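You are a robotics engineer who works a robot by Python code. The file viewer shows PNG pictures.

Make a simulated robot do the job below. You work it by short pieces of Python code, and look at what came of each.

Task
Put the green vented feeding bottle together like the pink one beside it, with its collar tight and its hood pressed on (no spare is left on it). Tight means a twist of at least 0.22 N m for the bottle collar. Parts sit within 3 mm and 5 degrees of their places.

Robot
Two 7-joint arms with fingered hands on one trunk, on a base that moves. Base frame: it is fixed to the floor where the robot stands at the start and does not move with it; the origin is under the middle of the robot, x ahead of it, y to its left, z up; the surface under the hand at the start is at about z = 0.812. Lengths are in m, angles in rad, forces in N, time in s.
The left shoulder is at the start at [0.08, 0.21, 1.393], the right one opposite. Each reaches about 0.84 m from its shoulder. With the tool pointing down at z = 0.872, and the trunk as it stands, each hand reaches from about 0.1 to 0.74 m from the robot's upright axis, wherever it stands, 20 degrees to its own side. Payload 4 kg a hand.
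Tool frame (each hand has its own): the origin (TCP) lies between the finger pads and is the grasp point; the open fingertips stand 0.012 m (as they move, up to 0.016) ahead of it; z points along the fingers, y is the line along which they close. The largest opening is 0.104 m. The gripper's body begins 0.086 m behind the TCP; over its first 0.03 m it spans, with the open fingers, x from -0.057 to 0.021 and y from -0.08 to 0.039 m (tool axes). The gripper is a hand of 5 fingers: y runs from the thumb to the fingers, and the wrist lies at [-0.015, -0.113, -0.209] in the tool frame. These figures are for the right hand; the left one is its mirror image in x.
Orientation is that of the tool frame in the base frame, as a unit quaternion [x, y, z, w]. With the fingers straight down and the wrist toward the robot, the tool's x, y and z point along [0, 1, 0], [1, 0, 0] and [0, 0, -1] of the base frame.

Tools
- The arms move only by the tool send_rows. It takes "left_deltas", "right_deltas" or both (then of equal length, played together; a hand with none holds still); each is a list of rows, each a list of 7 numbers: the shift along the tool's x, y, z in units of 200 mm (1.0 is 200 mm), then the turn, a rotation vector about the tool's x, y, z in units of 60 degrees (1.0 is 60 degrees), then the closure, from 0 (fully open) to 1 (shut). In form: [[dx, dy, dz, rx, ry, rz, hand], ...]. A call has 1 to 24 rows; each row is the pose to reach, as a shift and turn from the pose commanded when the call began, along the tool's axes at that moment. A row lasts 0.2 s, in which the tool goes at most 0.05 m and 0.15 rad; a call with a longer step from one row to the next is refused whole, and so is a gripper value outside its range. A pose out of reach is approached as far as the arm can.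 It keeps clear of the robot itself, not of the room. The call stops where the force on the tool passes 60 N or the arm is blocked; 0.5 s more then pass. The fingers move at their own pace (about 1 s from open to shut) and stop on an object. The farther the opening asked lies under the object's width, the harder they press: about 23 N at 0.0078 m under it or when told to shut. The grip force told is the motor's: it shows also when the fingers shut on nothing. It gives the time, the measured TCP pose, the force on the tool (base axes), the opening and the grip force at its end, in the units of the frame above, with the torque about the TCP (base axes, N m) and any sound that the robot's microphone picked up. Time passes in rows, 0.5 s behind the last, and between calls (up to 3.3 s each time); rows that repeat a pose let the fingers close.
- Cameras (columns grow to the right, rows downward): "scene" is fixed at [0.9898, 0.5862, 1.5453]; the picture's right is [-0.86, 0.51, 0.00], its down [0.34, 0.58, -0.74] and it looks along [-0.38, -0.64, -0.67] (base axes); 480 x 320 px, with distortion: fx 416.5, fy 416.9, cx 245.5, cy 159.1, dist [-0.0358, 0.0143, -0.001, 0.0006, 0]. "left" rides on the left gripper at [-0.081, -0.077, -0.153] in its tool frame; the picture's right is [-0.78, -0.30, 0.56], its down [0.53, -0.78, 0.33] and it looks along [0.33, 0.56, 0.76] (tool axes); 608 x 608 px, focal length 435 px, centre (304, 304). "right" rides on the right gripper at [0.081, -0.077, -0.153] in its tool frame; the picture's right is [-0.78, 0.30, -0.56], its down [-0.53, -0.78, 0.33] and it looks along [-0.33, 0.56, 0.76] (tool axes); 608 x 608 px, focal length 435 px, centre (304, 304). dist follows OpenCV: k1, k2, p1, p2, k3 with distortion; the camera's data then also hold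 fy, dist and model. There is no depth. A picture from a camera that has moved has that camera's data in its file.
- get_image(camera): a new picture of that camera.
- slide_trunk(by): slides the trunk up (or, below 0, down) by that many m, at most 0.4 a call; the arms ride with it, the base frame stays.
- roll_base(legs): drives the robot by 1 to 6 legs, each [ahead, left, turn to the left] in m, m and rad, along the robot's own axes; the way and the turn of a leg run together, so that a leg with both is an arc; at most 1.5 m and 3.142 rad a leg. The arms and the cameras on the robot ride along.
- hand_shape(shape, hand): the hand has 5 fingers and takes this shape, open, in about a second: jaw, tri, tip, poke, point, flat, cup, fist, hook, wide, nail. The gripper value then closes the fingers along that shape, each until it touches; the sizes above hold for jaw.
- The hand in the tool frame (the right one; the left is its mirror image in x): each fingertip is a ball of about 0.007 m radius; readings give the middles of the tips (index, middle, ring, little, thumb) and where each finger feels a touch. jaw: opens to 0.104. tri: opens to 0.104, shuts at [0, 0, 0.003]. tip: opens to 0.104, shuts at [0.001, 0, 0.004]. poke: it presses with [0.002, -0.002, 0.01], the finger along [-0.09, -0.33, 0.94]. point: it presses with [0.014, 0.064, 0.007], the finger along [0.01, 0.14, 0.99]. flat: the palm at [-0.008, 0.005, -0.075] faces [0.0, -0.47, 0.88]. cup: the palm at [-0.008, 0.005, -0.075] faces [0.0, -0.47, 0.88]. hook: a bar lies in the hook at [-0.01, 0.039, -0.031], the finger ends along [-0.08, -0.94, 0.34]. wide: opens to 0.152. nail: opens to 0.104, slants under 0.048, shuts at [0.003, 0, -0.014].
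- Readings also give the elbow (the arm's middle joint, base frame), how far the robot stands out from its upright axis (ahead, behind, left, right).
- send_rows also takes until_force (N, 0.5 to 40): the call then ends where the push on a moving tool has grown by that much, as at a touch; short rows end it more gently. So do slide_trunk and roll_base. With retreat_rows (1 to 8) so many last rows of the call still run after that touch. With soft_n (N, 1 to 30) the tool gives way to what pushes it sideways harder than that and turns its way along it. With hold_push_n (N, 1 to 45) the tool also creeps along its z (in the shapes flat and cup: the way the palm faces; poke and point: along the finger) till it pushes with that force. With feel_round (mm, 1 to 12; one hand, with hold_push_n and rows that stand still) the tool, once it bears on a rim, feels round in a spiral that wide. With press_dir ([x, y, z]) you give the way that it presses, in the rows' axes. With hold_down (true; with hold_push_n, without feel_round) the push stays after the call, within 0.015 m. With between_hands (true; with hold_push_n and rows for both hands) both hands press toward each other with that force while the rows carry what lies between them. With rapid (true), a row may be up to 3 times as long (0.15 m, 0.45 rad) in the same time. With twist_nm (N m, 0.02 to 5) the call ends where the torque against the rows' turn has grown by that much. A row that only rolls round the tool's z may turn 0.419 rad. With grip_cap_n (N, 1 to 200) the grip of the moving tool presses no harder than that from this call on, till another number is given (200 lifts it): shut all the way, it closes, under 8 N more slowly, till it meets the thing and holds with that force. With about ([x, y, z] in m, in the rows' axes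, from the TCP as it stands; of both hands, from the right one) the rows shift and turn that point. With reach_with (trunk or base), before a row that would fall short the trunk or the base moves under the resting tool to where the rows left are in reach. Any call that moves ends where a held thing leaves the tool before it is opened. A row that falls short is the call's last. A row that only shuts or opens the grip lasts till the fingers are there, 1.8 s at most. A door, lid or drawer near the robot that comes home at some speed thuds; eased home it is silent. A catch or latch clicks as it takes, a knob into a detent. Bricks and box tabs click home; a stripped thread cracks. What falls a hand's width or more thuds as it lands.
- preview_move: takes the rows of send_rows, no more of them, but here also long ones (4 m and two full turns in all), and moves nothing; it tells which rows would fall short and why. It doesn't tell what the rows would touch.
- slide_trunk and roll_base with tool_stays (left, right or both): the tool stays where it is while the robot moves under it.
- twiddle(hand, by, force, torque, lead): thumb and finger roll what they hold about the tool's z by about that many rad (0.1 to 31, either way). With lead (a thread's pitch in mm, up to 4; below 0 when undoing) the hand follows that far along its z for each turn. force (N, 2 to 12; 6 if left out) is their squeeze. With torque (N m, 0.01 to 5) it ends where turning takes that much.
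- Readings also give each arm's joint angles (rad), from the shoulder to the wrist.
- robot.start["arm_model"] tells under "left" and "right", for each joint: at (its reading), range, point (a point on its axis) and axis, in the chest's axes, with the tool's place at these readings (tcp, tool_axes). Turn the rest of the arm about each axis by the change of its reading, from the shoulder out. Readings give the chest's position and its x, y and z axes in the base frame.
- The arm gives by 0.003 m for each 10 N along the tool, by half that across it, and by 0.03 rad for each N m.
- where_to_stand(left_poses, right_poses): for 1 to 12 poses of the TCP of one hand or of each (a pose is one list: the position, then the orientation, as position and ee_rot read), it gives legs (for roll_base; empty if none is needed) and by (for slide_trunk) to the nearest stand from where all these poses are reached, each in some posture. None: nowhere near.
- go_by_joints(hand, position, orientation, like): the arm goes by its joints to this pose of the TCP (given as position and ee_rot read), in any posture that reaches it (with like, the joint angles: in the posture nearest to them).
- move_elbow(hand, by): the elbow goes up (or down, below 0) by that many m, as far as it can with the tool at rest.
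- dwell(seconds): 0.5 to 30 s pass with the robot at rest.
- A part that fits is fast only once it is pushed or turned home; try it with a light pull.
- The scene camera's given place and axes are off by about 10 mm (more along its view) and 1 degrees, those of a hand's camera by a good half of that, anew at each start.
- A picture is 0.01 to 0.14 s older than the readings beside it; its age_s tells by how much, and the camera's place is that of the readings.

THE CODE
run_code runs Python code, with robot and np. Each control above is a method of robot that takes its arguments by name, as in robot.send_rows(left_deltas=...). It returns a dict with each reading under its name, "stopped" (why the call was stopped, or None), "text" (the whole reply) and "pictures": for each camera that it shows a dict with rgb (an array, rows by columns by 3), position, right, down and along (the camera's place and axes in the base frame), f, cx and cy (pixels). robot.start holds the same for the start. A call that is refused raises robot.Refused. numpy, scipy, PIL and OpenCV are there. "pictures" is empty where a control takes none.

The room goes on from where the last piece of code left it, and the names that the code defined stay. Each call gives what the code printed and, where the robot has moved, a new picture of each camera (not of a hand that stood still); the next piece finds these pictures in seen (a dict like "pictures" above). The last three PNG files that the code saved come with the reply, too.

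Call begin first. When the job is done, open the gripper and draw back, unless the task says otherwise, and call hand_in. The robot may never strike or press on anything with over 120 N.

Request:
begin()

```text
The code runs in /workdir/runs/start0.
time: 0.0
left_position: [0.4609, 0.2481, 1.0645]
left_ee_rot: [0.707, 0.707, -0.001, -0.001]
left_ft_force: [0.0, -0.3, 0.6]
left_moment: [0.02, 0.0, 0.01]
left_finger_gap: 0.1038
left_finger_force: 0.0
left_shape: jaw
left_fingertips: [[-0.0063, 0.0576, 0.0036], [0.0108, 0.0592, 0.0036], [0.0276, 0.0595, -0.0006], [0.0435, 0.0572, -0.0187], [-0.0008, -0.0586, 0.0028]]
left_joint angles: [0.258, 0.164, -0.063, 1.984, 0.126, -1.51, -0.159]
left_elbow: [0.1043, 0.2177, 1.0933]
right_position: [0.5642, -0.1626, 1.0963]
right_ee_rot: [0.707, 0.707, -0.001, 0.0]
right_ft_force: [0.1, -0.3, 0.2]
right_moment: [0.01, 0.01, -0.03]
right_finger_gap: 0.1036
right_finger_force: 0.1
right_shape: jaw
right_fingertips: [[0.0067, 0.0581, 0.0033], [-0.0113, 0.0589, 0.0045], [-0.028, 0.0592, -0.0001], [-0.0428, 0.0569, -0.0184], [0.0005, -0.0596, 0.0024]]
right_joint angles: [0.426, 0.623, -0.705, 1.644, 0.204, -1.496, 0.361]
right_elbow: [0.2254, -0.289, 1.1427]
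trunk travel left (down, up): [-0.768, 0.072]
robot x, y, heading: [0.0005, -0.0017, -0.002]
stands out: [0.64, 0.27, 0.311, 0.354]
chest position: [0.0039, -0.0004, 1.3937]
chest axes: [[1.0, 0.0, -0.0023], [0.0, 1.0, 0.0], [0.0023, 0.0, 1.0]]
at 0 s; pictures: scene, right, left
```

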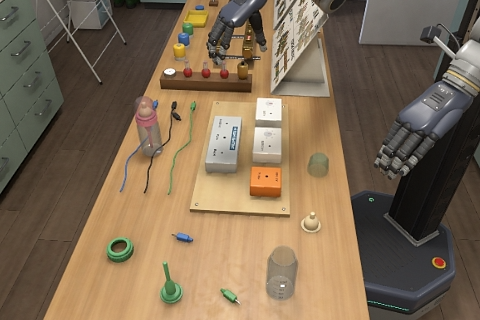

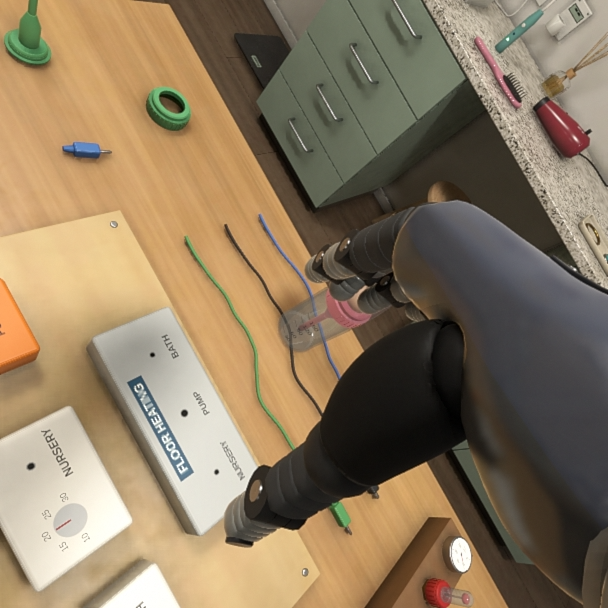

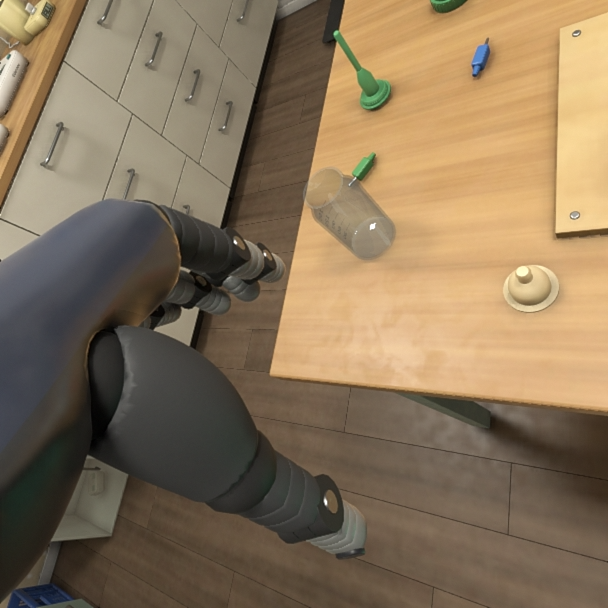

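```python
import numpy as np, cv2
from PIL import Image
print(robot.start.keys())
P=robot.start['pictures']
for k,v in P.items():
    print(k,{a:(b if a!='rgb' else b.shape) for a,b in v.items()})
def save(img,name,box=None,s=1):
    if box is not None:
        x0,y0,x1,y1=box; img=img[y0:y1,x0:x1]
    im=Image.fromarray(np.ascontiguousarray(img))
    if s!=1: im=im.resize((int(im.width*s),int(im.height*s)),Image.BICUBIC)
    im.save(name)
save(P['scene']['rgb'],'a.png',(80,60,380,320),4)
save(P['right']['rgb'],'b.png',(240,240,420,400),5)
save(P['left']['rgb'],'c.png',(280,0,608,330),3)
print(robot.start['arm_model'])
```

```text
dict_keys(['stopped', 'text', 'time', 'left_position', 'left_ee_rot', 'left_ft_force', 'left_moment', 'left_finger_gap', 'left_finger_force', 'left_shape', 'left_fingertips', 'left_joint angles', 'left_elbow', 'right_position', 'right_ee_rot', 'right_ft_force', 'right_moment', 'right_finger_gap', 'right_finger_force', 'right_shape', 'right_fingertips', 'right_joint angles', 'right_elbow', 'trunk travel left (down, up)', 'robot x, y, heading', 'stands out', 'chest position', 'chest axes', 'pictures', 'arm_model'])
scene {'position': array([0.9898, 0.5862, 1.5453]), 'right': array([-0.8617,  0.5074,  0.    ]), 'down': array([ 0.3397,  0.5769, -0.7428]), 'along': array([-0.3769, -0.6401, -0.6695]), 'f': 416.5, 'cx': 245.5, 'cy': 159.1, 'fy': 416.9, 'dist': array([-0.0358,  0.0143, -0.001 ,  0.0006,  0.    ]), 'model': 'radial', 'age_s': 0.042, 'rgb': (320, 480, 3)}
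right {'position': array([ 0.4882, -0.0818,  1.2497]), 'right': array([ 0.2974, -0.7754,  0.5571]), 'down': array([-0.7775, -0.5354, -0.3301]), 'along': array([ 0.5542, -0.3349, -0.7621]), 'f': 435.0, 'cx': 304.0, 'cy': 304.0, 'age_s': 0.046, 'rgb': (608, 608, 3)}
left {'position': array([0.3836, 0.1685, 1.2171]), 'right': array([-0.2977, -0.7757, -0.5565]), 'down': array([-0.7764,  0.5359, -0.3317]), 'along': array([ 0.5555,  0.3334, -0.7618]), 'f': 435.0, 'cx': 304.0, 'cy': 304.0, 'age_s': 0.026, 'rgb': (608, 608, 3)}
{'left': {'at': [0.25848, 0.16458, -0.06283, 1.98392, 0.12636, -1.51023, -0.159], 'range': [[-1.8675, 1.8675], [-1.15192, 2.16421], [-2.56563, 2.56563], [0.03491, 2.56563], [-2.86234, 2.86234], [-2.00713, 2.00713], [-3.00197, 3.00197]], 'point': [[0.0766, 0.21, 0.0703], [0.0768, 0.21, 0.0003], [0.0912, 0.2138, -0.0885], [0.1056, 0.2187, -0.2989], [0.1738, 0.2316, -0.2296], [0.3414, 0.2638, -0.1178], [0.3837, 0.2638, -0.1736]], 'axis': [[-0.0023, 0.0, 1.0], [0.2556, -0.9668, 0.0006], [-0.1607, -0.0419, 0.9861], [0.1952, -0.9807, -0.0099], [-0.8216, -0.158, -0.5478], [0.1261, -0.9874, 0.0956], [-0.6047, -0.0001, 0.7965]], 'slides': [False, False, False, False, False, False, False], 'tcp': [0.4556, 0.2489, -0.3266], 'tool_axes': [[0.0, 1.0, 0.0001], [1.0, 0.0, 0.0036], [0.0036, 0.0001, -1.0]]}, 'right': {'at': [0.42516, 0.62326, -0.70599, 1.64445, 0.20403, -1.49627, 0.36163], 'range': [[-1.8675, 1.8675], [-1.15192, 2.16421], [-2.56563, 2.56563], [0.03491, 2.56563], [-2.86234, 2.86234], [-2.00713, 2.00713], [-3.00197, 3.00197]], 'point': [[0.0766, -0.21, 0.0703], [0.0768, -0.21, 0.0003], [0.1248, -0.2317, -0.0727], [0.2203, -0.289, -0.2519], [0.284, -0.2508, -0.1879], [0.4448, -0.1788, -0.085], [0.4871, -0.1788, -0.1408]], 'axis': [[0.0023, 0.0, -1.0], [-0.4124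, -0.911, -0.001], [0.5336, -0.2407, -0.8108], [0.1651, -0.9105, 0.379], [0.7879, 0.3529, 0.5045], [0.2819, -0.9353, 0.2139], [0.6045, 0.0, -0.7966]], 'slides': [False, False, False, False, False, False, False], 'tcp': [0.559, -0.1638, -0.2938], 'tool_axes': [[-0.0001, 1.0, 0.0], [1.0, 0.0001, 0.0034], [0.0034, 0.0, -1.0]]}}
at 0 s; pictures: a.png, b.png, c.png
```

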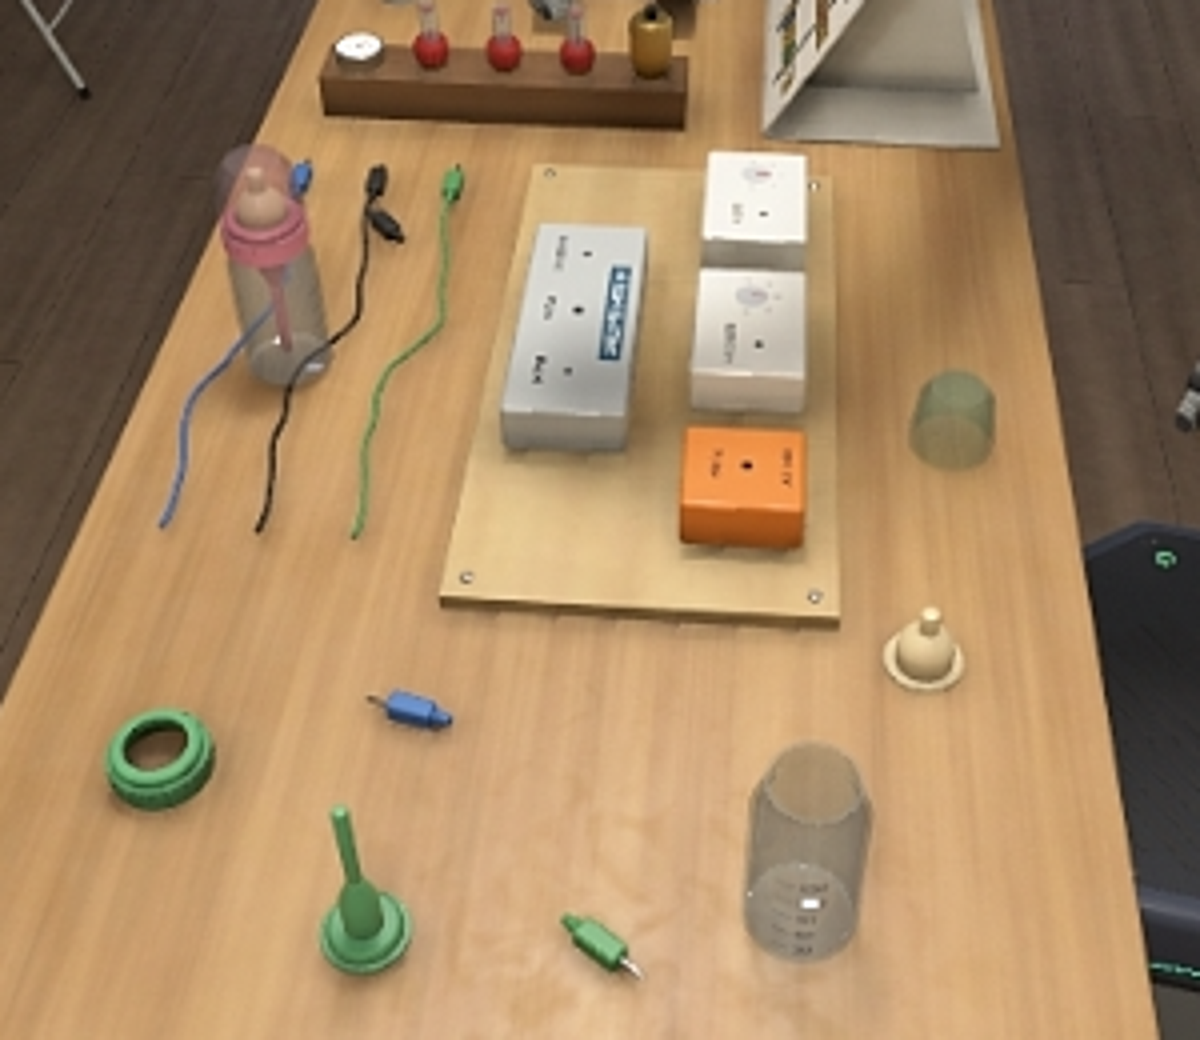

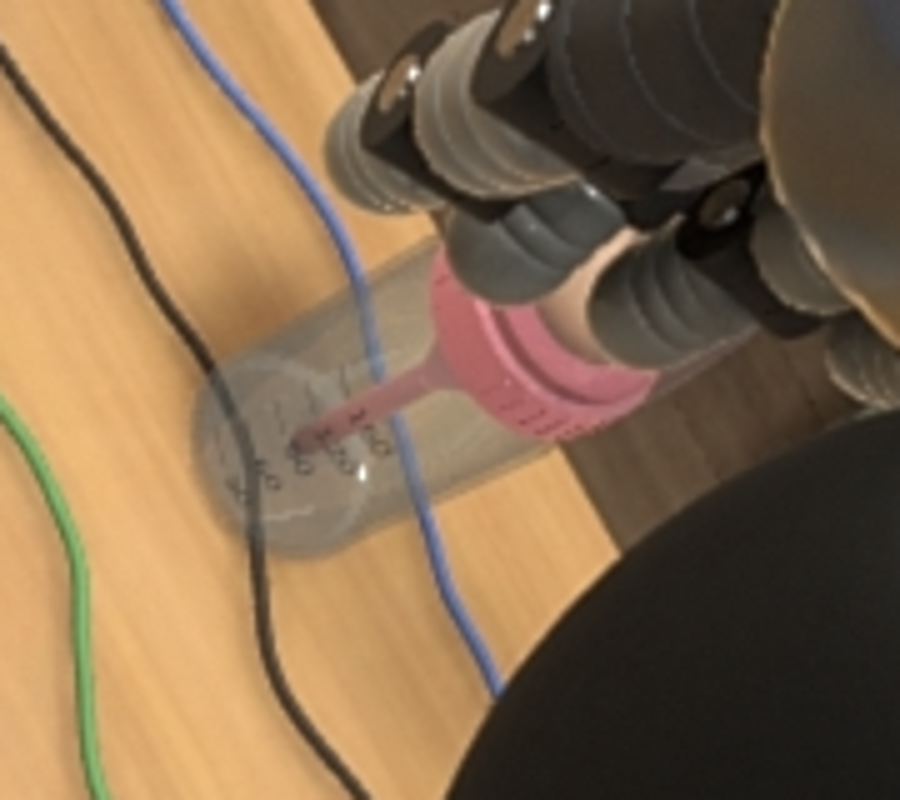

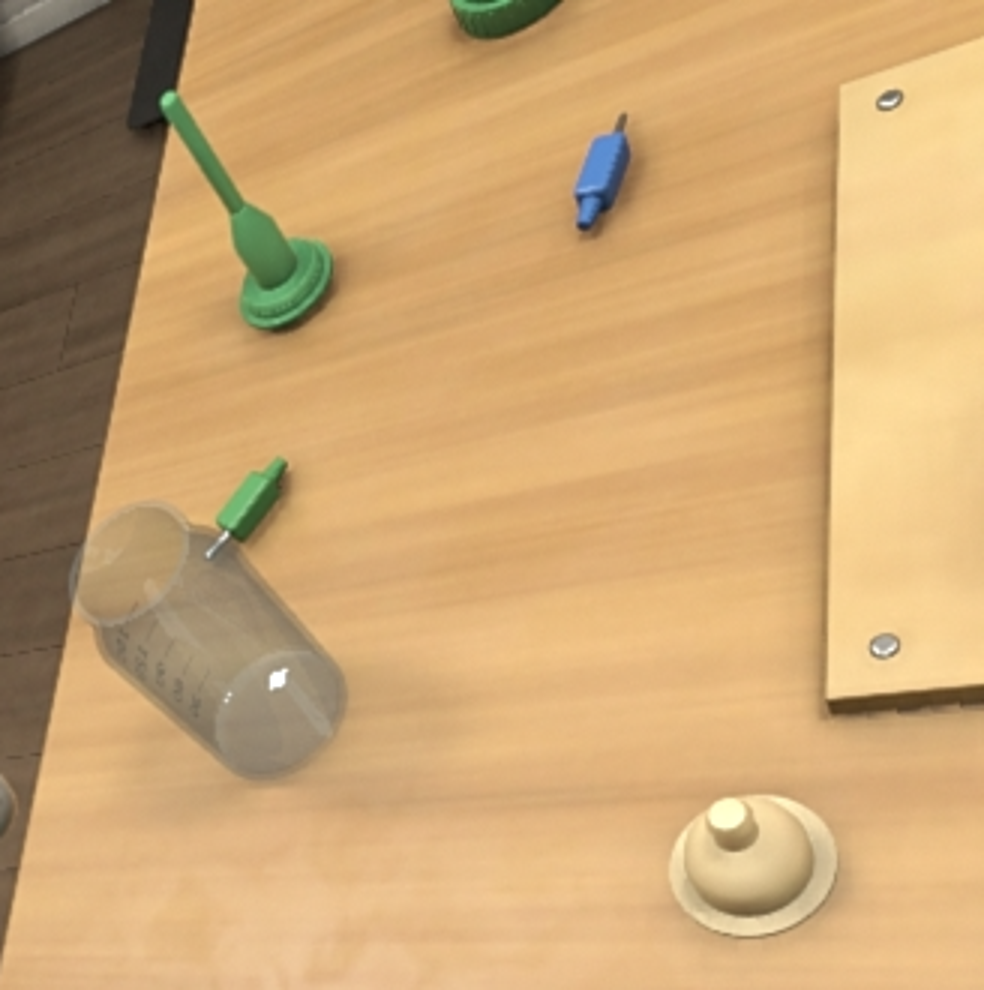

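```python
from scipy.spatial.transform import Rotation as Rot
def ray(c,u,v):
    if 'dist' in c:
        K=np.array([[c['f'],0,c['cx']],[0,c['fy'],c['cy']],[0,0,1]])
        x,y=cv2.undistortPoints(np.array([[[u,v]]],float),K,np.array(c['dist']))[0,0]
    else:
        x=(u-c['cx'])/c['f']; y=(v-c['cy'])/c['f']
    d=c['along']+x*c['right']+y*c['down']
    return np.array(c['position']),d/np.linalg.norm(d)
def onz(c,u,v,z):
    o,d=ray(c,u,v); return o+d*(z-o[2])/d[2]
def proj(c,p):
    p=np.atleast_2d(p)-c['position']
    q=np.stack([p@c['right'],p@c['down'],p@c['along']],1)
    if 'dist' in c:
        K=np.array([[c['f'],0,c['cx']],[0,c['fy'],c['cy']],[0,0,1]])
        return cv2.projectPoints(q,np.zeros(3),np.zeros(3),K,np.array(c['dist']))[0][:,0]
    return np.stack([c['cx']+c['f']*q[:,0]/q[:,2],c['cy']+c['f']*q[:,1]/q[:,2]],1)
def tri(obs):
    A=np.zeros((3,3));b=np.zeros(3)
    R=[ray(*o) for o in obs]
    for o,d in R:
        M=np.eye(3)-np.outer(d,d);A+=M;b+=M@o
    p=np.linalg.solve(A,b)
    return p,[float(np.linalg.norm(np.cross(p-o,d))) for o,d in R]
np.set_printoptions(precision=4,suppress=True,linewidth=150)
S,L,Rr=P['scene'],P['left'],P['right']
def s4(u,v): return (S,80+u/4-0.375,60+v/4-.375)
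def l3(u,v): return (L,280+u/3-.33,v/3-.33)
print('vent tip',tri([s4(339,812),l3(170,98)]))
print('vent base',tri([s4(366,932),l3(287,284),(Rr,27,47)]))
print('teat tip',tri([s4(931,613),l3(727,815)]))
print('teat base',tri([s4(923,660),l3(753,865)]))
print('bottle top',tri([s4(815,783),l3(132,563)]))
print('bottle bot',tri([s4(802,910),l3(280,714)]))
print('blue plug',tri([s4(412,708),l3(602,170),(Rr,86,150)]))
print('screw',tri([s4(466,577),l3(888,99),(Rr,114,224)]))
print('collar',tri([s4(160,745),(Rr,171,104)]))
print('hood',onz(*s4(952,435),0.812))
print('pink',onz(*s4(290,358),0.812), onz(Rr,298,331,0.812))
for uv in [(271,375),(608,413),(345,0)]: print('table',onz(L,*uv,0.812))
for uv in [(367,318),(322,10),(26,318),(187,0)]: print('tableS',onz(S,*uv,0.812))
```

```text
vent tip (array([0.8991, 0.1415, 0.913 ]), [0.0035747158417333, 0.003574715841733225])
vent base (array([0.8943, 0.1432, 0.8079]), [0.00406540907381565, 0.0076876521899483154, 0.009783556742412602])
teat tip (array([0.5551, 0.1358, 0.8382]), [0.0032879929098612727, 0.0032879929098613547])
teat base (array([0.5551, 0.1351, 0.7967]), [0.0036293782332364535, 0.0036293782332363017])
bottle top (array([0.7078, 0.2379, 0.9136]), [0.0027487171678265056, 0.0027487171678264605])
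bottle bot (array([0.7066, 0.2371, 0.8031]), [0.002413320906870272, 0.0024133209068704147])
blue plug (array([0.8199, 0.0304, 0.8116]), [0.0039037740759977576, 0.00817447204691485, 0.008471769823611716])
screw (array([ 0.7548, -0.0383,  0.817 ]), [0.0042455182478555505, 0.00802473382593273, 0.0068546403172652665])
collar (array([ 0.9482, -0.0025,  0.8175]), [0.005147496516718864, 0.005147496516718618])
hood [0.4354 0.0098 0.812 ]
pink [ 0.7744 -0.2778  0.812 ] [ 0.7661 -0.2798  0.812 ]
table [0.6199 0.4197 0.812 ]
table [0.4338 0.1441 0.812 ]
table [1.1278 0.0891 0.812 ]
tableS [0.6062 0.3795 0.812 ]
tableS [-0.2078 -0.786   0.812 ]
tableS [1.155  0.0589 0.812 ]
tableS [ 0.2552 -1.192   0.812 ]
at 0 s; pictures: none, as the robot has not moved
```

```python
U=np.array([np.cos(np.radians(-33)),np.sin(np.radians(-33)),0]);V=np.array([-U[1],U[0],0]);Z=np.array([0,0,1.])
def uv(p): return np.array([p@U,p@V,p[2]])
for px in [(200,330),(230,215),(275,20),(490,425),(400,395)]: print('floor L',px,uv(onz(L,*px,0)))
for px in [(352,195),(375,192),(367,305),(400,312),(445,290),(455,255)]: print('base',px,onz(S,*px,0.2),onz(S,*px,0.3))
save(S['rgb'],'a.png',(320,0,480,320),4)
save(L['rgb'],'b.png',None,2)
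def quat(x,y,z): return Rot.from_matrix(np.stack([x,y,z],1)).as_quat()
qd=quat(V,U,-Z)
print(robot.where_to_stand(right_poses=[[0.948,-0.003,0.825,*qd],[0.707,0.237,0.95,*qd],[0.435,0.01,0.84,*qd]]))
```

```text
floor L (200, 330) [0.5801 1.8103 0.    ]
floor L (230, 215) [1.1395 1.8023 0.    ]
floor L (275, 20) [2.358  1.8328 0.    ]
floor L (490, 425) [0.3368 0.62   0.    ]
floor L (400, 395) [0.3896 0.8712 0.    ]
base (352, 195) [-0.0524 -0.2577  0.2   ] [ 0.0251 -0.195   0.3   ]
base (375, 192) [-0.153  -0.2193  0.2   ] [-0.068  -0.1594  0.3   ]
base (367, 305) [0.253  0.1709 0.2   ] [0.3078 0.2018 0.3   ]
base (400, 312) [0.173  0.2493 0.2   ] [0.2337 0.2744 0.3   ]
base (445, 290) [-0.0293  0.2722  0.2   ] [0.0464 0.2955 0.3   ]
base (455, 255) [-0.1848  0.1896  0.2   ] [-0.0975  0.2191  0.3   ]
{'stopped': None, 'text': 'legs: [[0.3, 0.075, 0.0], [0.0, 0.0, 0.262]]\nby: -0.2', 'legs': [[0.3, 0.075, 0.0], [0.0, 0.0, 0.262]], 'by': -0.2, 'pictures': {}}
at 0 s; pictures: scene, a.png, b.png
```

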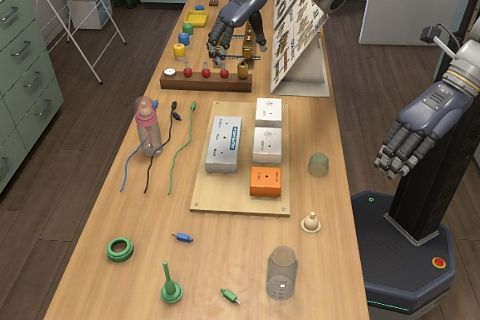

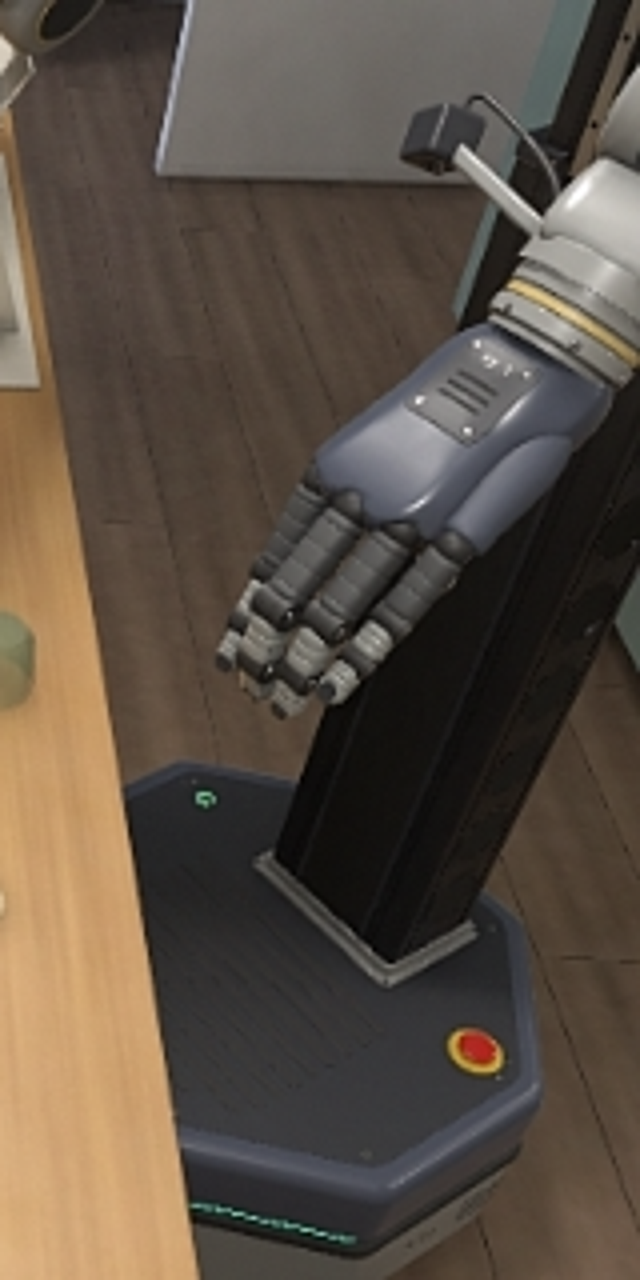

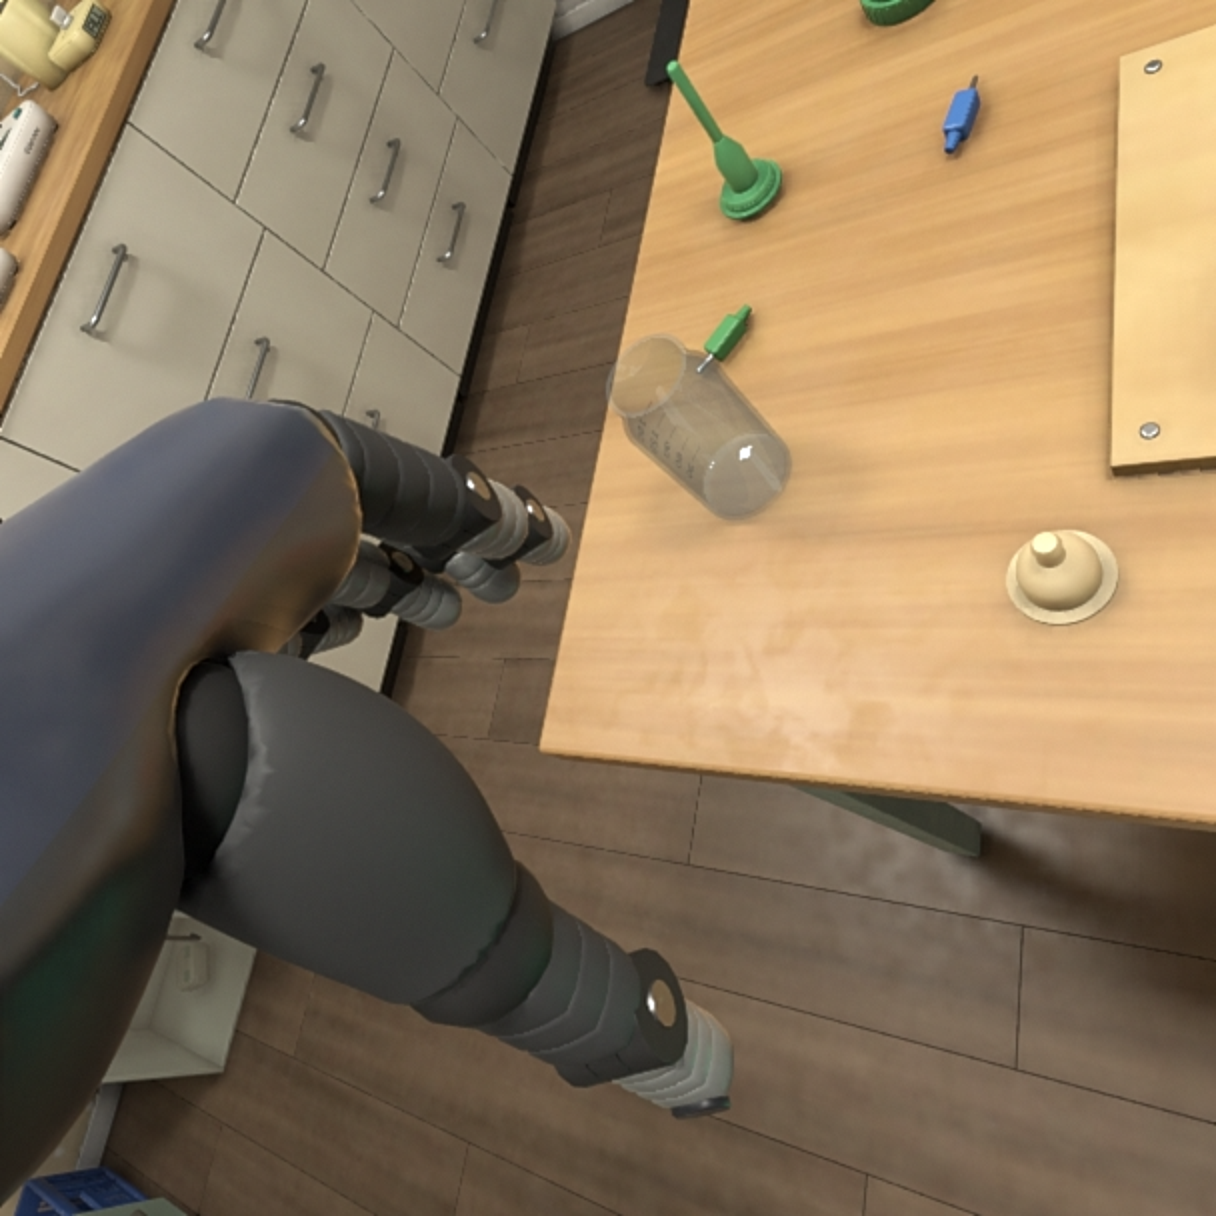

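```python
for px in [(271,93),(329,96),(323,82),(160,89),(252,92),(190,211),(290,215),(213,101),(288,104)]: print(px,uv(onz(S,*px,0.812)))
# easel apex: ray through apex pixel, for various heights
for z in [0.95,1.0,1.05,1.1]: print(z,uv(onz(S,328,17,z)))
save(S['rgb'],'a.png',(200,0,360,110),6)

last=dict(robot.start)
grip={'left':0.0,'right':0.0}
def upd(r):
    for k,v in r.items():
        if k!='pictures': last[k]=v
    return r
def pose(h): return np.array(last[h+'_position'],float),Rot.from_quat(last[h+'_ee_rot'])
def mkrows(h,p,R,g=None,step=0.04,astep=0.12,n=None,frm=None):
    p0,R0=frm if frm is not None else pose(h)
    d=R0.inv().apply(np.array(p)-p0); w=(R0.inv()*R).as_rotvec()
    if n is None: n=max(1,int(np.ceil(max(np.linalg.norm(d)/step,np.linalg.norm(w)/astep))))
    g=grip[h] if g is None else g
    return [[*(d*k/n/0.2),*(w*k/n/(np.pi/3)),g] for k in range(1,n+1)]
def brief(h,r=None):
    r=r or last
    p=np.array(r[h+'_position'])
    print(h,'p',p,'uv',uv(p),'F',r[h+'_ft_force'],'M',r[h+'_moment'],'gap',r[h+'_finger_gap'],'gf',r[h+'_finger_force'],'stop',r.get('stopped'))
def go(h,p,R=None,g=None,step=0.04,astep=0.12,quiet=False,**kw):
    if R is None: R=pose(h)[1]
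    for it in range(8):
        rows=mkrows(h,p,R,g,step,astep)
        part=rows[:24]
        r=upd(robot.send_rows(**{h+'_deltas':part},**kw))
        if g is not None: grip[h]=g
        if r['stopped'] or len(rows)<=24: break
    if not quiet:
        brief(h,r); pp,RR=pose(h)
        print('   err mm',(pp-np.array(p))*1000,'deg',np.degrees((RR.inv()*R).magnitude()).round(2))
    return r
def prev(h,p,R):
    r=robot.preview_move(**{h+'_deltas':mkrows(h,p,R,n=8)}); return r['text']
def RM(x=None,y=None,z=None):
    nz=lambda a:np.array(a,float)/np.linalg.norm(a)
    z=nz(z)
    if y is not None:
        y=np.array(y,float);y=nz(y-z*(y@z));x=np.cross(y,z)
    else:
        x=np.array(x,float);x=nz(x-z*(x@z));y=np.cross(z,x)
    return Rot.from_matrix(np.stack([x,y,z],1))
def W(u,v,z): return U*u+V*v+Z*z
shots=[]
def snap(h,name=None):
    r=upd(robot.get_image(camera=h)); c=r['pictures'][h]
    c=dict(c)
    if h!='scene': c['tp'],c['tR']=pose(h); c['hand']=h; c['base']=last['robot x, y, heading']
    shots.append(c); print('shot',len(shots)-1,h)
    return c
r=robot.get_image(camera='right'); print(r['text'], r.keys())
```

```text
(271, 93) [ 0.4789 -0.1003  0.812 ]
(329, 96) [ 0.2954 -0.0914  0.812 ]
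(323, 82) [ 0.3065 -0.1743  0.812 ]
(160, 89) [ 0.8383 -0.1086  0.812 ]
(252, 92) [ 0.5397 -0.1034  0.812 ]
(190, 211) [0.6669 0.4026 0.812 ]
(290, 215) [0.4363 0.4044 0.812 ]
(213, 101) [ 0.6594 -0.0473  0.812 ]
(288, 104) [ 0.4267 -0.0411  0.812 ]
0.95 [ 0.2871 -0.3735  0.95  ]
1.0 [ 0.3059 -0.2555  1.    ]
1.05 [ 0.3247 -0.1376  1.05  ]
1.1 [ 0.3435 -0.0196  1.1   ]
taken dict_keys(['stopped', 'text', 'taken', 'pictures'])
at 0 s; pictures: a.png
```

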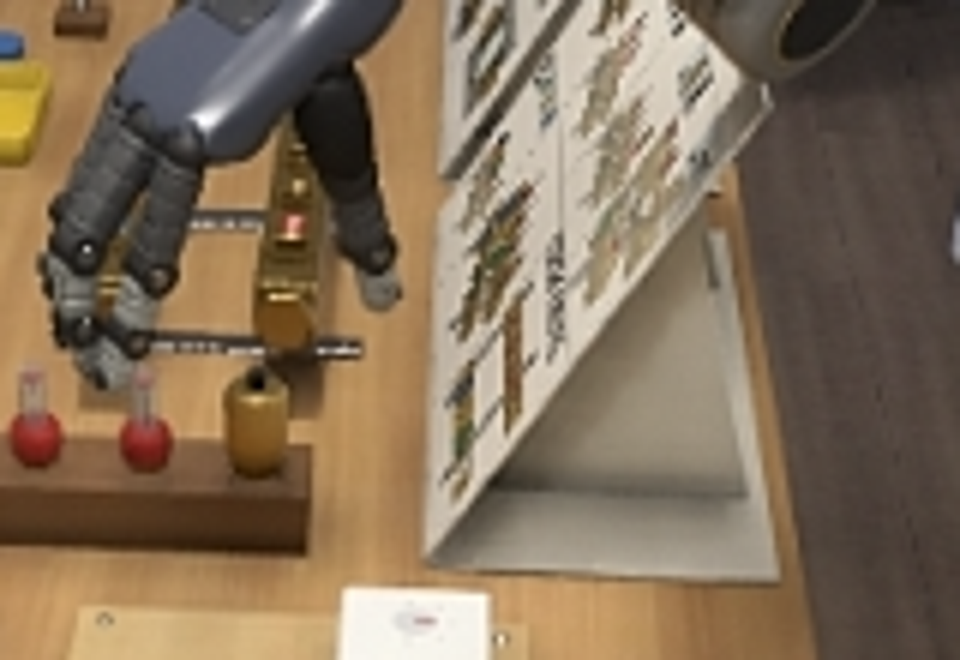

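```python
r=upd(robot.slide_trunk(by=0.04)); 
d=V*0.30
r=upd(robot.roll_base(legs=[[d[0],d[1],0]])); print(r['text'])
```

```text
time: 3.8
left_position: [0.6268, 0.4991, 1.1044]
left_ee_rot: [0.709, 0.706, 0.0, -0.001]
left_ft_force: [-0.3, -0.1, -0.1]
left_moment: [-0.02, 0.01, 0.05]
left_finger_gap: 0.1038
left_finger_force: 0.0
left_shape: jaw
left_fingertips: [[-0.0063, 0.0576, 0.0036], [0.0108, 0.0592, 0.0036], [0.0276, 0.0595, -0.0006], [0.0435, 0.0572, -0.0187], [-0.0008, -0.0586, 0.0028]]
left_joint angles: [0.258, 0.166, -0.063, 1.984, 0.126, -1.511, -0.159]
left_elbow: [0.2737, 0.4685, 1.1358]
right_position: [0.7294, 0.0844, 1.1366]
right_ee_rot: [0.708, 0.706, -0.001, -0.001]
right_ft_force: [-0.5, -0.9, -0.3]
right_moment: [0.04, -0.02, 0.02]
right_finger_gap: 0.1036
right_finger_force: 0.1
right_shape: jaw
right_fingertips: [[0.0067, 0.0581, 0.0033], [-0.0113, 0.0589, 0.0045], [-0.028, 0.0592, -0.0001], [-0.0428, 0.0569, -0.0184], [0.0005, -0.0596, 0.0024]]
right_joint angles: [0.422, 0.623, -0.702, 1.644, 0.202, -1.497, 0.36]
right_elbow: [0.386, -0.0367, 1.1824]
trunk travel left (down, up): [-0.808, 0.032]
robot x, y, heading: [0.1663, 0.2514, -0.002]
stands out: [0.641, 0.27, 0.312, 0.352]
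chest position: [0.1683, 0.2513, 1.4324]
chest axes: [[1.0, -0.0035, -0.0027], [0.0035, 1.0, -0.0007], [0.0027, 0.0007, 1.0]]
at 4 s; pictures: scene, right, left
```

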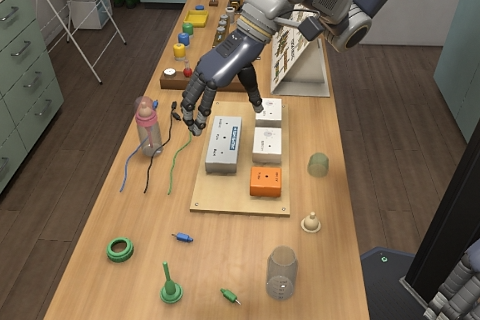

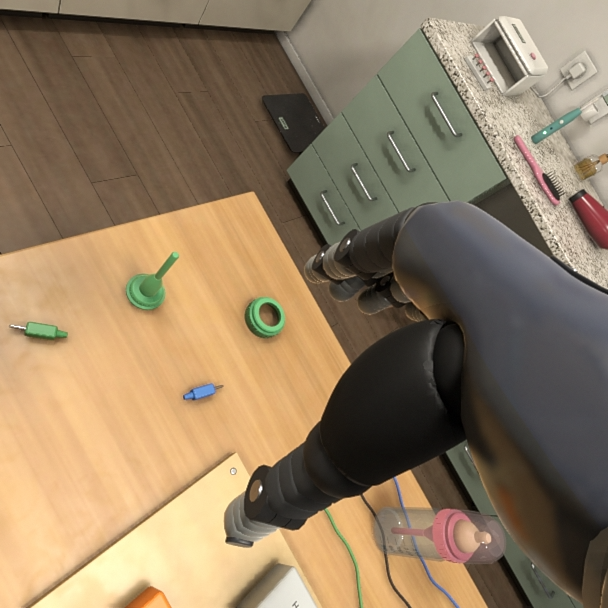

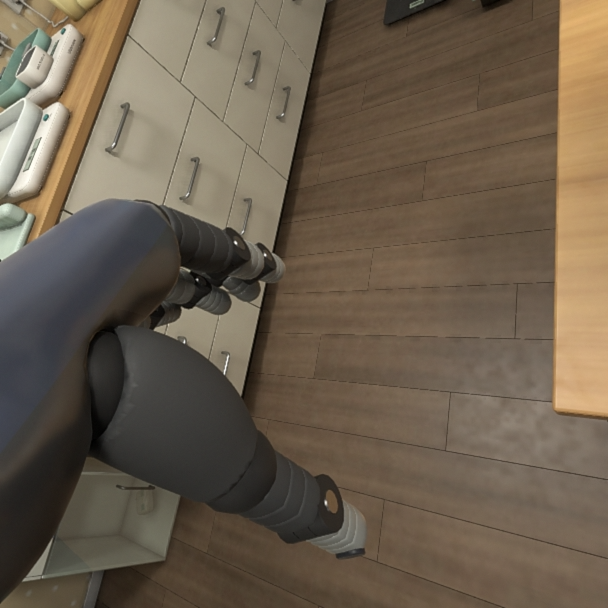

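```python
for h in ['left','right']:
    c=dict(P[h]); c['tp']=np.array(robot.start[h+'_position']); c['tR']=Rot.from_quat(robot.start[h+'_ee_rot']); c['hand']=h; c['base']=robot.start['robot x, y, heading']; shots.append(c)
CAM={}
for c in shots:
    Ri=c['tR'].inv()
    CAM[c['hand']]=(Ri.apply(c['position']-c['tp']),np.stack([Ri.apply(c[k]) for k in ['right','down','along']],1))
print(CAM)
c=snap('right')
def look(h,campos,target,px=None,Rref=None):
    if px is None: px=(200,250) if h=='right' else (408,250)
    Rref=Rref if Rref is not None else pose(h)[1]
    t,M=CAM[h]
    d=M@np.array([(px[0]-304)/435,(px[1]-304)/435,1]); d=Rref.apply(d/np.linalg.norm(d))
    e=np.array(target)-campos; e/=np.linalg.norm(e)
    ax=np.cross(d,e); R=Rot.from_rotvec(ax/np.linalg.norm(ax)*np.arccos(d@e))*Rref
    return campos-R.apply(t),R
d=U*0.10
r=upd(robot.roll_base(legs=[[d[0],d[1],0]])); print(r['stopped'],r['robot x, y, heading'])
pink=np.array([0.77,-0.279,0.90])
p,R=look('right',W(0.60,0.36,1.06),pink,px=(230,200),Rref=RM(y=U,z=-Z))
print(uv(p),R.as_matrix(),uv(p+R.apply([-0.015,-0.113,-0.209])))
print(prev('right',p,R))
```

```text
{'left': (array([-0.0796, -0.0777, -0.1524]), array([[-0.7757,  0.5359,  0.3334],
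       [-0.2961, -0.7755,  0.5577],
       [ 0.5573,  0.3339,  0.7602]])), 'right': (array([ 0.0806, -0.0762, -0.1534]), array([[-0.7762, -0.5349, -0.3338],
       [ 0.2966, -0.777 ,  0.5553],
       [-0.5564,  0.332 ,  0.7618]]))}
shot 2 right
None [0.2468, 0.1944, -0.0]
[0.6523 0.2049 0.965 ] [[ 0.7689  0.617  -0.1678]
 [ 0.5275 -0.7604 -0.3789]
 [-0.3613  0.2028 -0.9101]] [0.5279 0.3115 1.1377]
every row is in reach
right fingertips at the last pose, as now bent (base frame): [[0.695, -0.225, 0.974], [0.683, -0.235, 0.979], [0.67, -0.242, 0.989], [0.661, -0.242, 1.011], [0.619, -0.139, 0.953]]
at 6 s; pictures: scene, right, left
```

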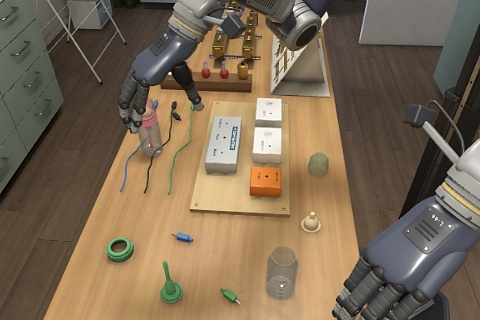

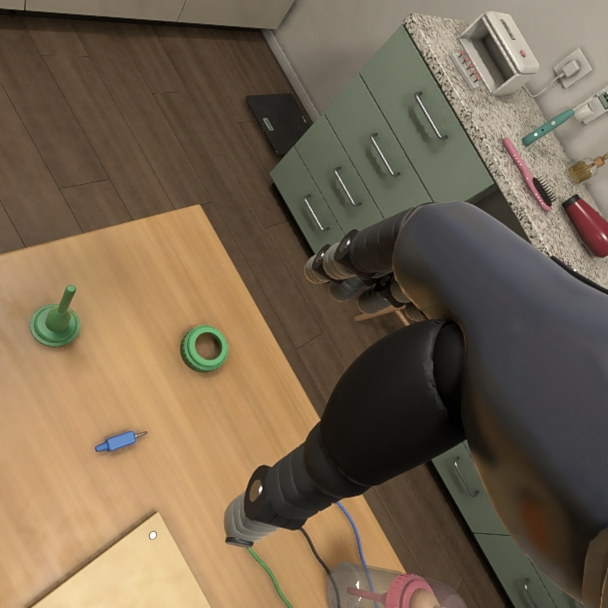

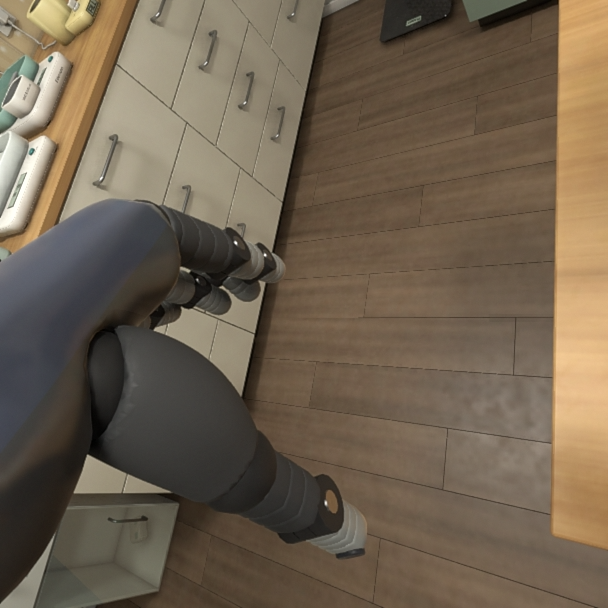

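```python
c=snap('right')
p,R=look('right',W(0.60,0.34,1.07),pink,px=(200,220),Rref=RM(y=U,z=-Z))
print(uv(p))
r=go('right',p,R)
c=snap('right')
q=proj(c,pink)[0].astype(int); print(q)
save(c['rgb'],'a.png',(max(0,q[0]-150),max(0,q[1]-150),q[0]+150,q[1]+150),4)
```

```text
shot 3 right
[0.6646 0.1879 0.9776]
right p [ 0.6543 -0.2037  0.9781] uv [0.6597 0.1855 0.9781] F [0.5, -0.6, -1.0] M [0.01, -0.02, -0.01] gap 0.1038 gf 0.0 stop None
   err mm [-5.3809  0.6528  0.4885] deg 0.29
shot 4 right
[202 215]
at 8 s; pictures: scene, right, a.png
```

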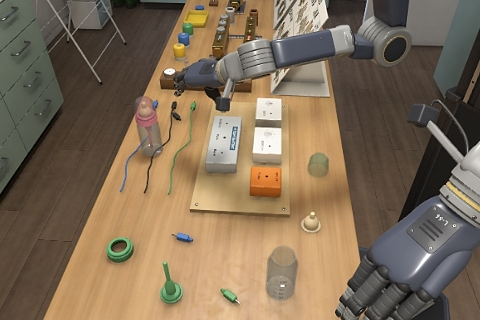

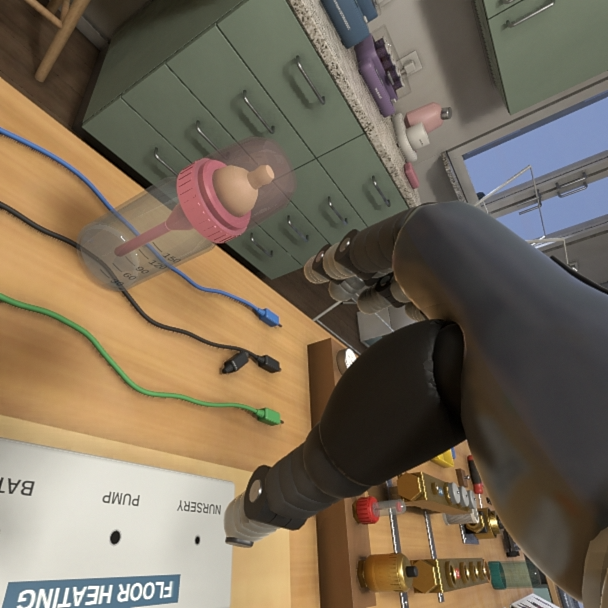

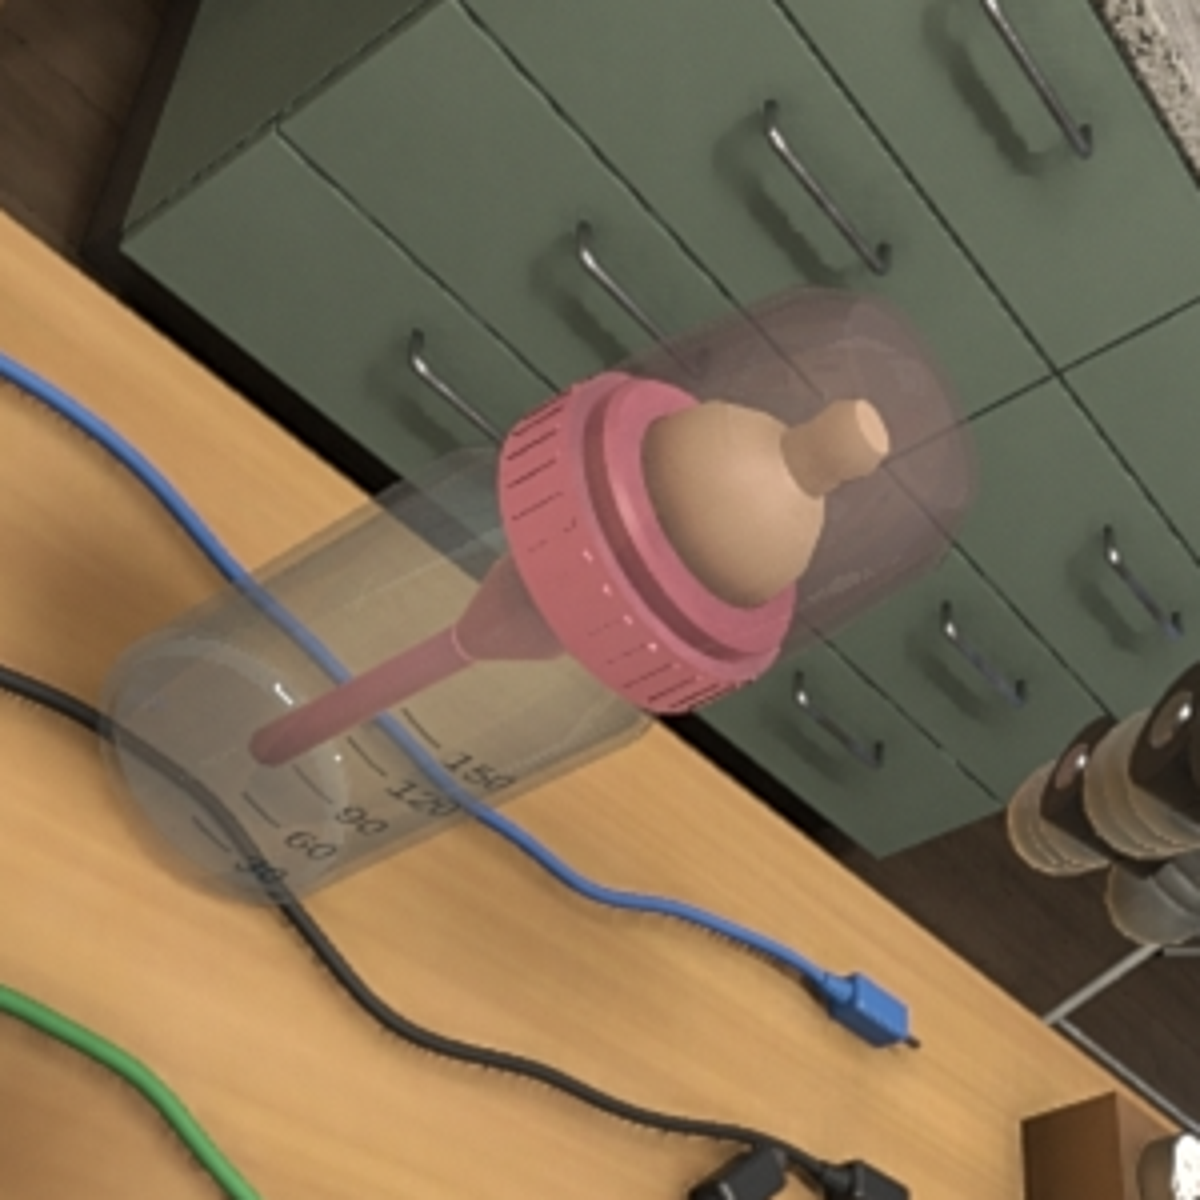

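```python
def upright(c,target,half=0.08,size=800):
    # virtual camera at same place looking at target with vertical up
    o=np.array(c['position']); a=np.array(target)-o; D=np.linalg.norm(a); a/=D
    r=np.cross(a,Z); r/=np.linalg.norm(r); dn=np.cross(a,r)
    f=size/2/(half/D)
    v={'position':o,'along':a,'right':r,'down':dn,'f':f,'cx':(size-1)/2,'cy':(size-1)/2}
    xs,ys=np.meshgrid(np.arange(size),np.arange(size))
    pts=o+a+((xs.ravel()-v['cx'])/f)[:,None]*r+((ys.ravel()-v['cy'])/f)[:,None]*dn
    q=proj(c,pts).reshape(size,size,2).astype(np.float32)
    v['rgb']=cv2.remap(c['rgb'],q[...,0],q[...,1],cv2.INTER_CUBIC)
    return v
r=go('right',W(0.58,0.25,1.12),RM(y=[1,0,0],z=-Z))
r=upd(robot.slide_trunk(by=-0.08)); brief('right'); brief('left')
c=snap('right'); save(c['rgb'],'a.png')
r=go('right',W(0.45,0.25,1.04),RM(y=[1,0.6,0],z=-Z))
c=snap('right'); save(c['rgb'],'b.png')
r=go('right',W(0.40,0.30,1.04),RM(y=[1,1.5,0],z=-Z))
c=snap('right'); save(c['rgb'],'c.png')
print(last['right_joint angles'],last['right_elbow'])
```

```text
right p [ 0.6243 -0.1069  1.1213] uv [0.5818 0.2504 1.1213] F [-0.1, 0.5, -0.2] M [0.04, -0.05, 0.0] gap 0.1038 gf 0.1 stop None
   err mm [ 1.7113 -0.677   1.3   ] deg 0.14
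right p [ 0.6256 -0.1059  1.0411] uv [0.5823 0.2519 1.0411] F [0.7, 0.8, 0.4] M [0.02, 0.02, -0.03] gap 0.1038 gf 0.0 stop None
left p [0.7098 0.4438 1.0247] uv [0.3536 0.7588 1.0247] F [-0.2, -0.4, 0.2] M [0.02, 0.02, -0.03] gap 0.1036 gf 0.0 stop None
shot 5 right
right p [ 0.5131 -0.0355  1.0428] uv [0.4497 0.2497 1.0428] F [-0.5, 0.3, -0.1] M [-0.01, -0.02, 0.01] gap 0.1038 gf 0.1 stop None
   err mm [-0.4615 -0.0801  2.8   ] deg 0.37
shot 6 right
right p [0.4963 0.0337 1.0383] uv [0.3979 0.2986 1.0383] F [-1.2, 1.2, 0.1] M [0.0, 0.02, -0.01] gap 0.1038 gf 0.0 stop None
   err mm [-2.5599 -0.0456 -1.7   ] deg 0.23
shot 7 right
[0.84, -0.349, -0.328, 2.442, 0.593, -1.997, -1.241] [0.2406, 0.0716, 1.0769]
at 15 s; pictures: scene, right, left, a.png, b.png, c.png
```

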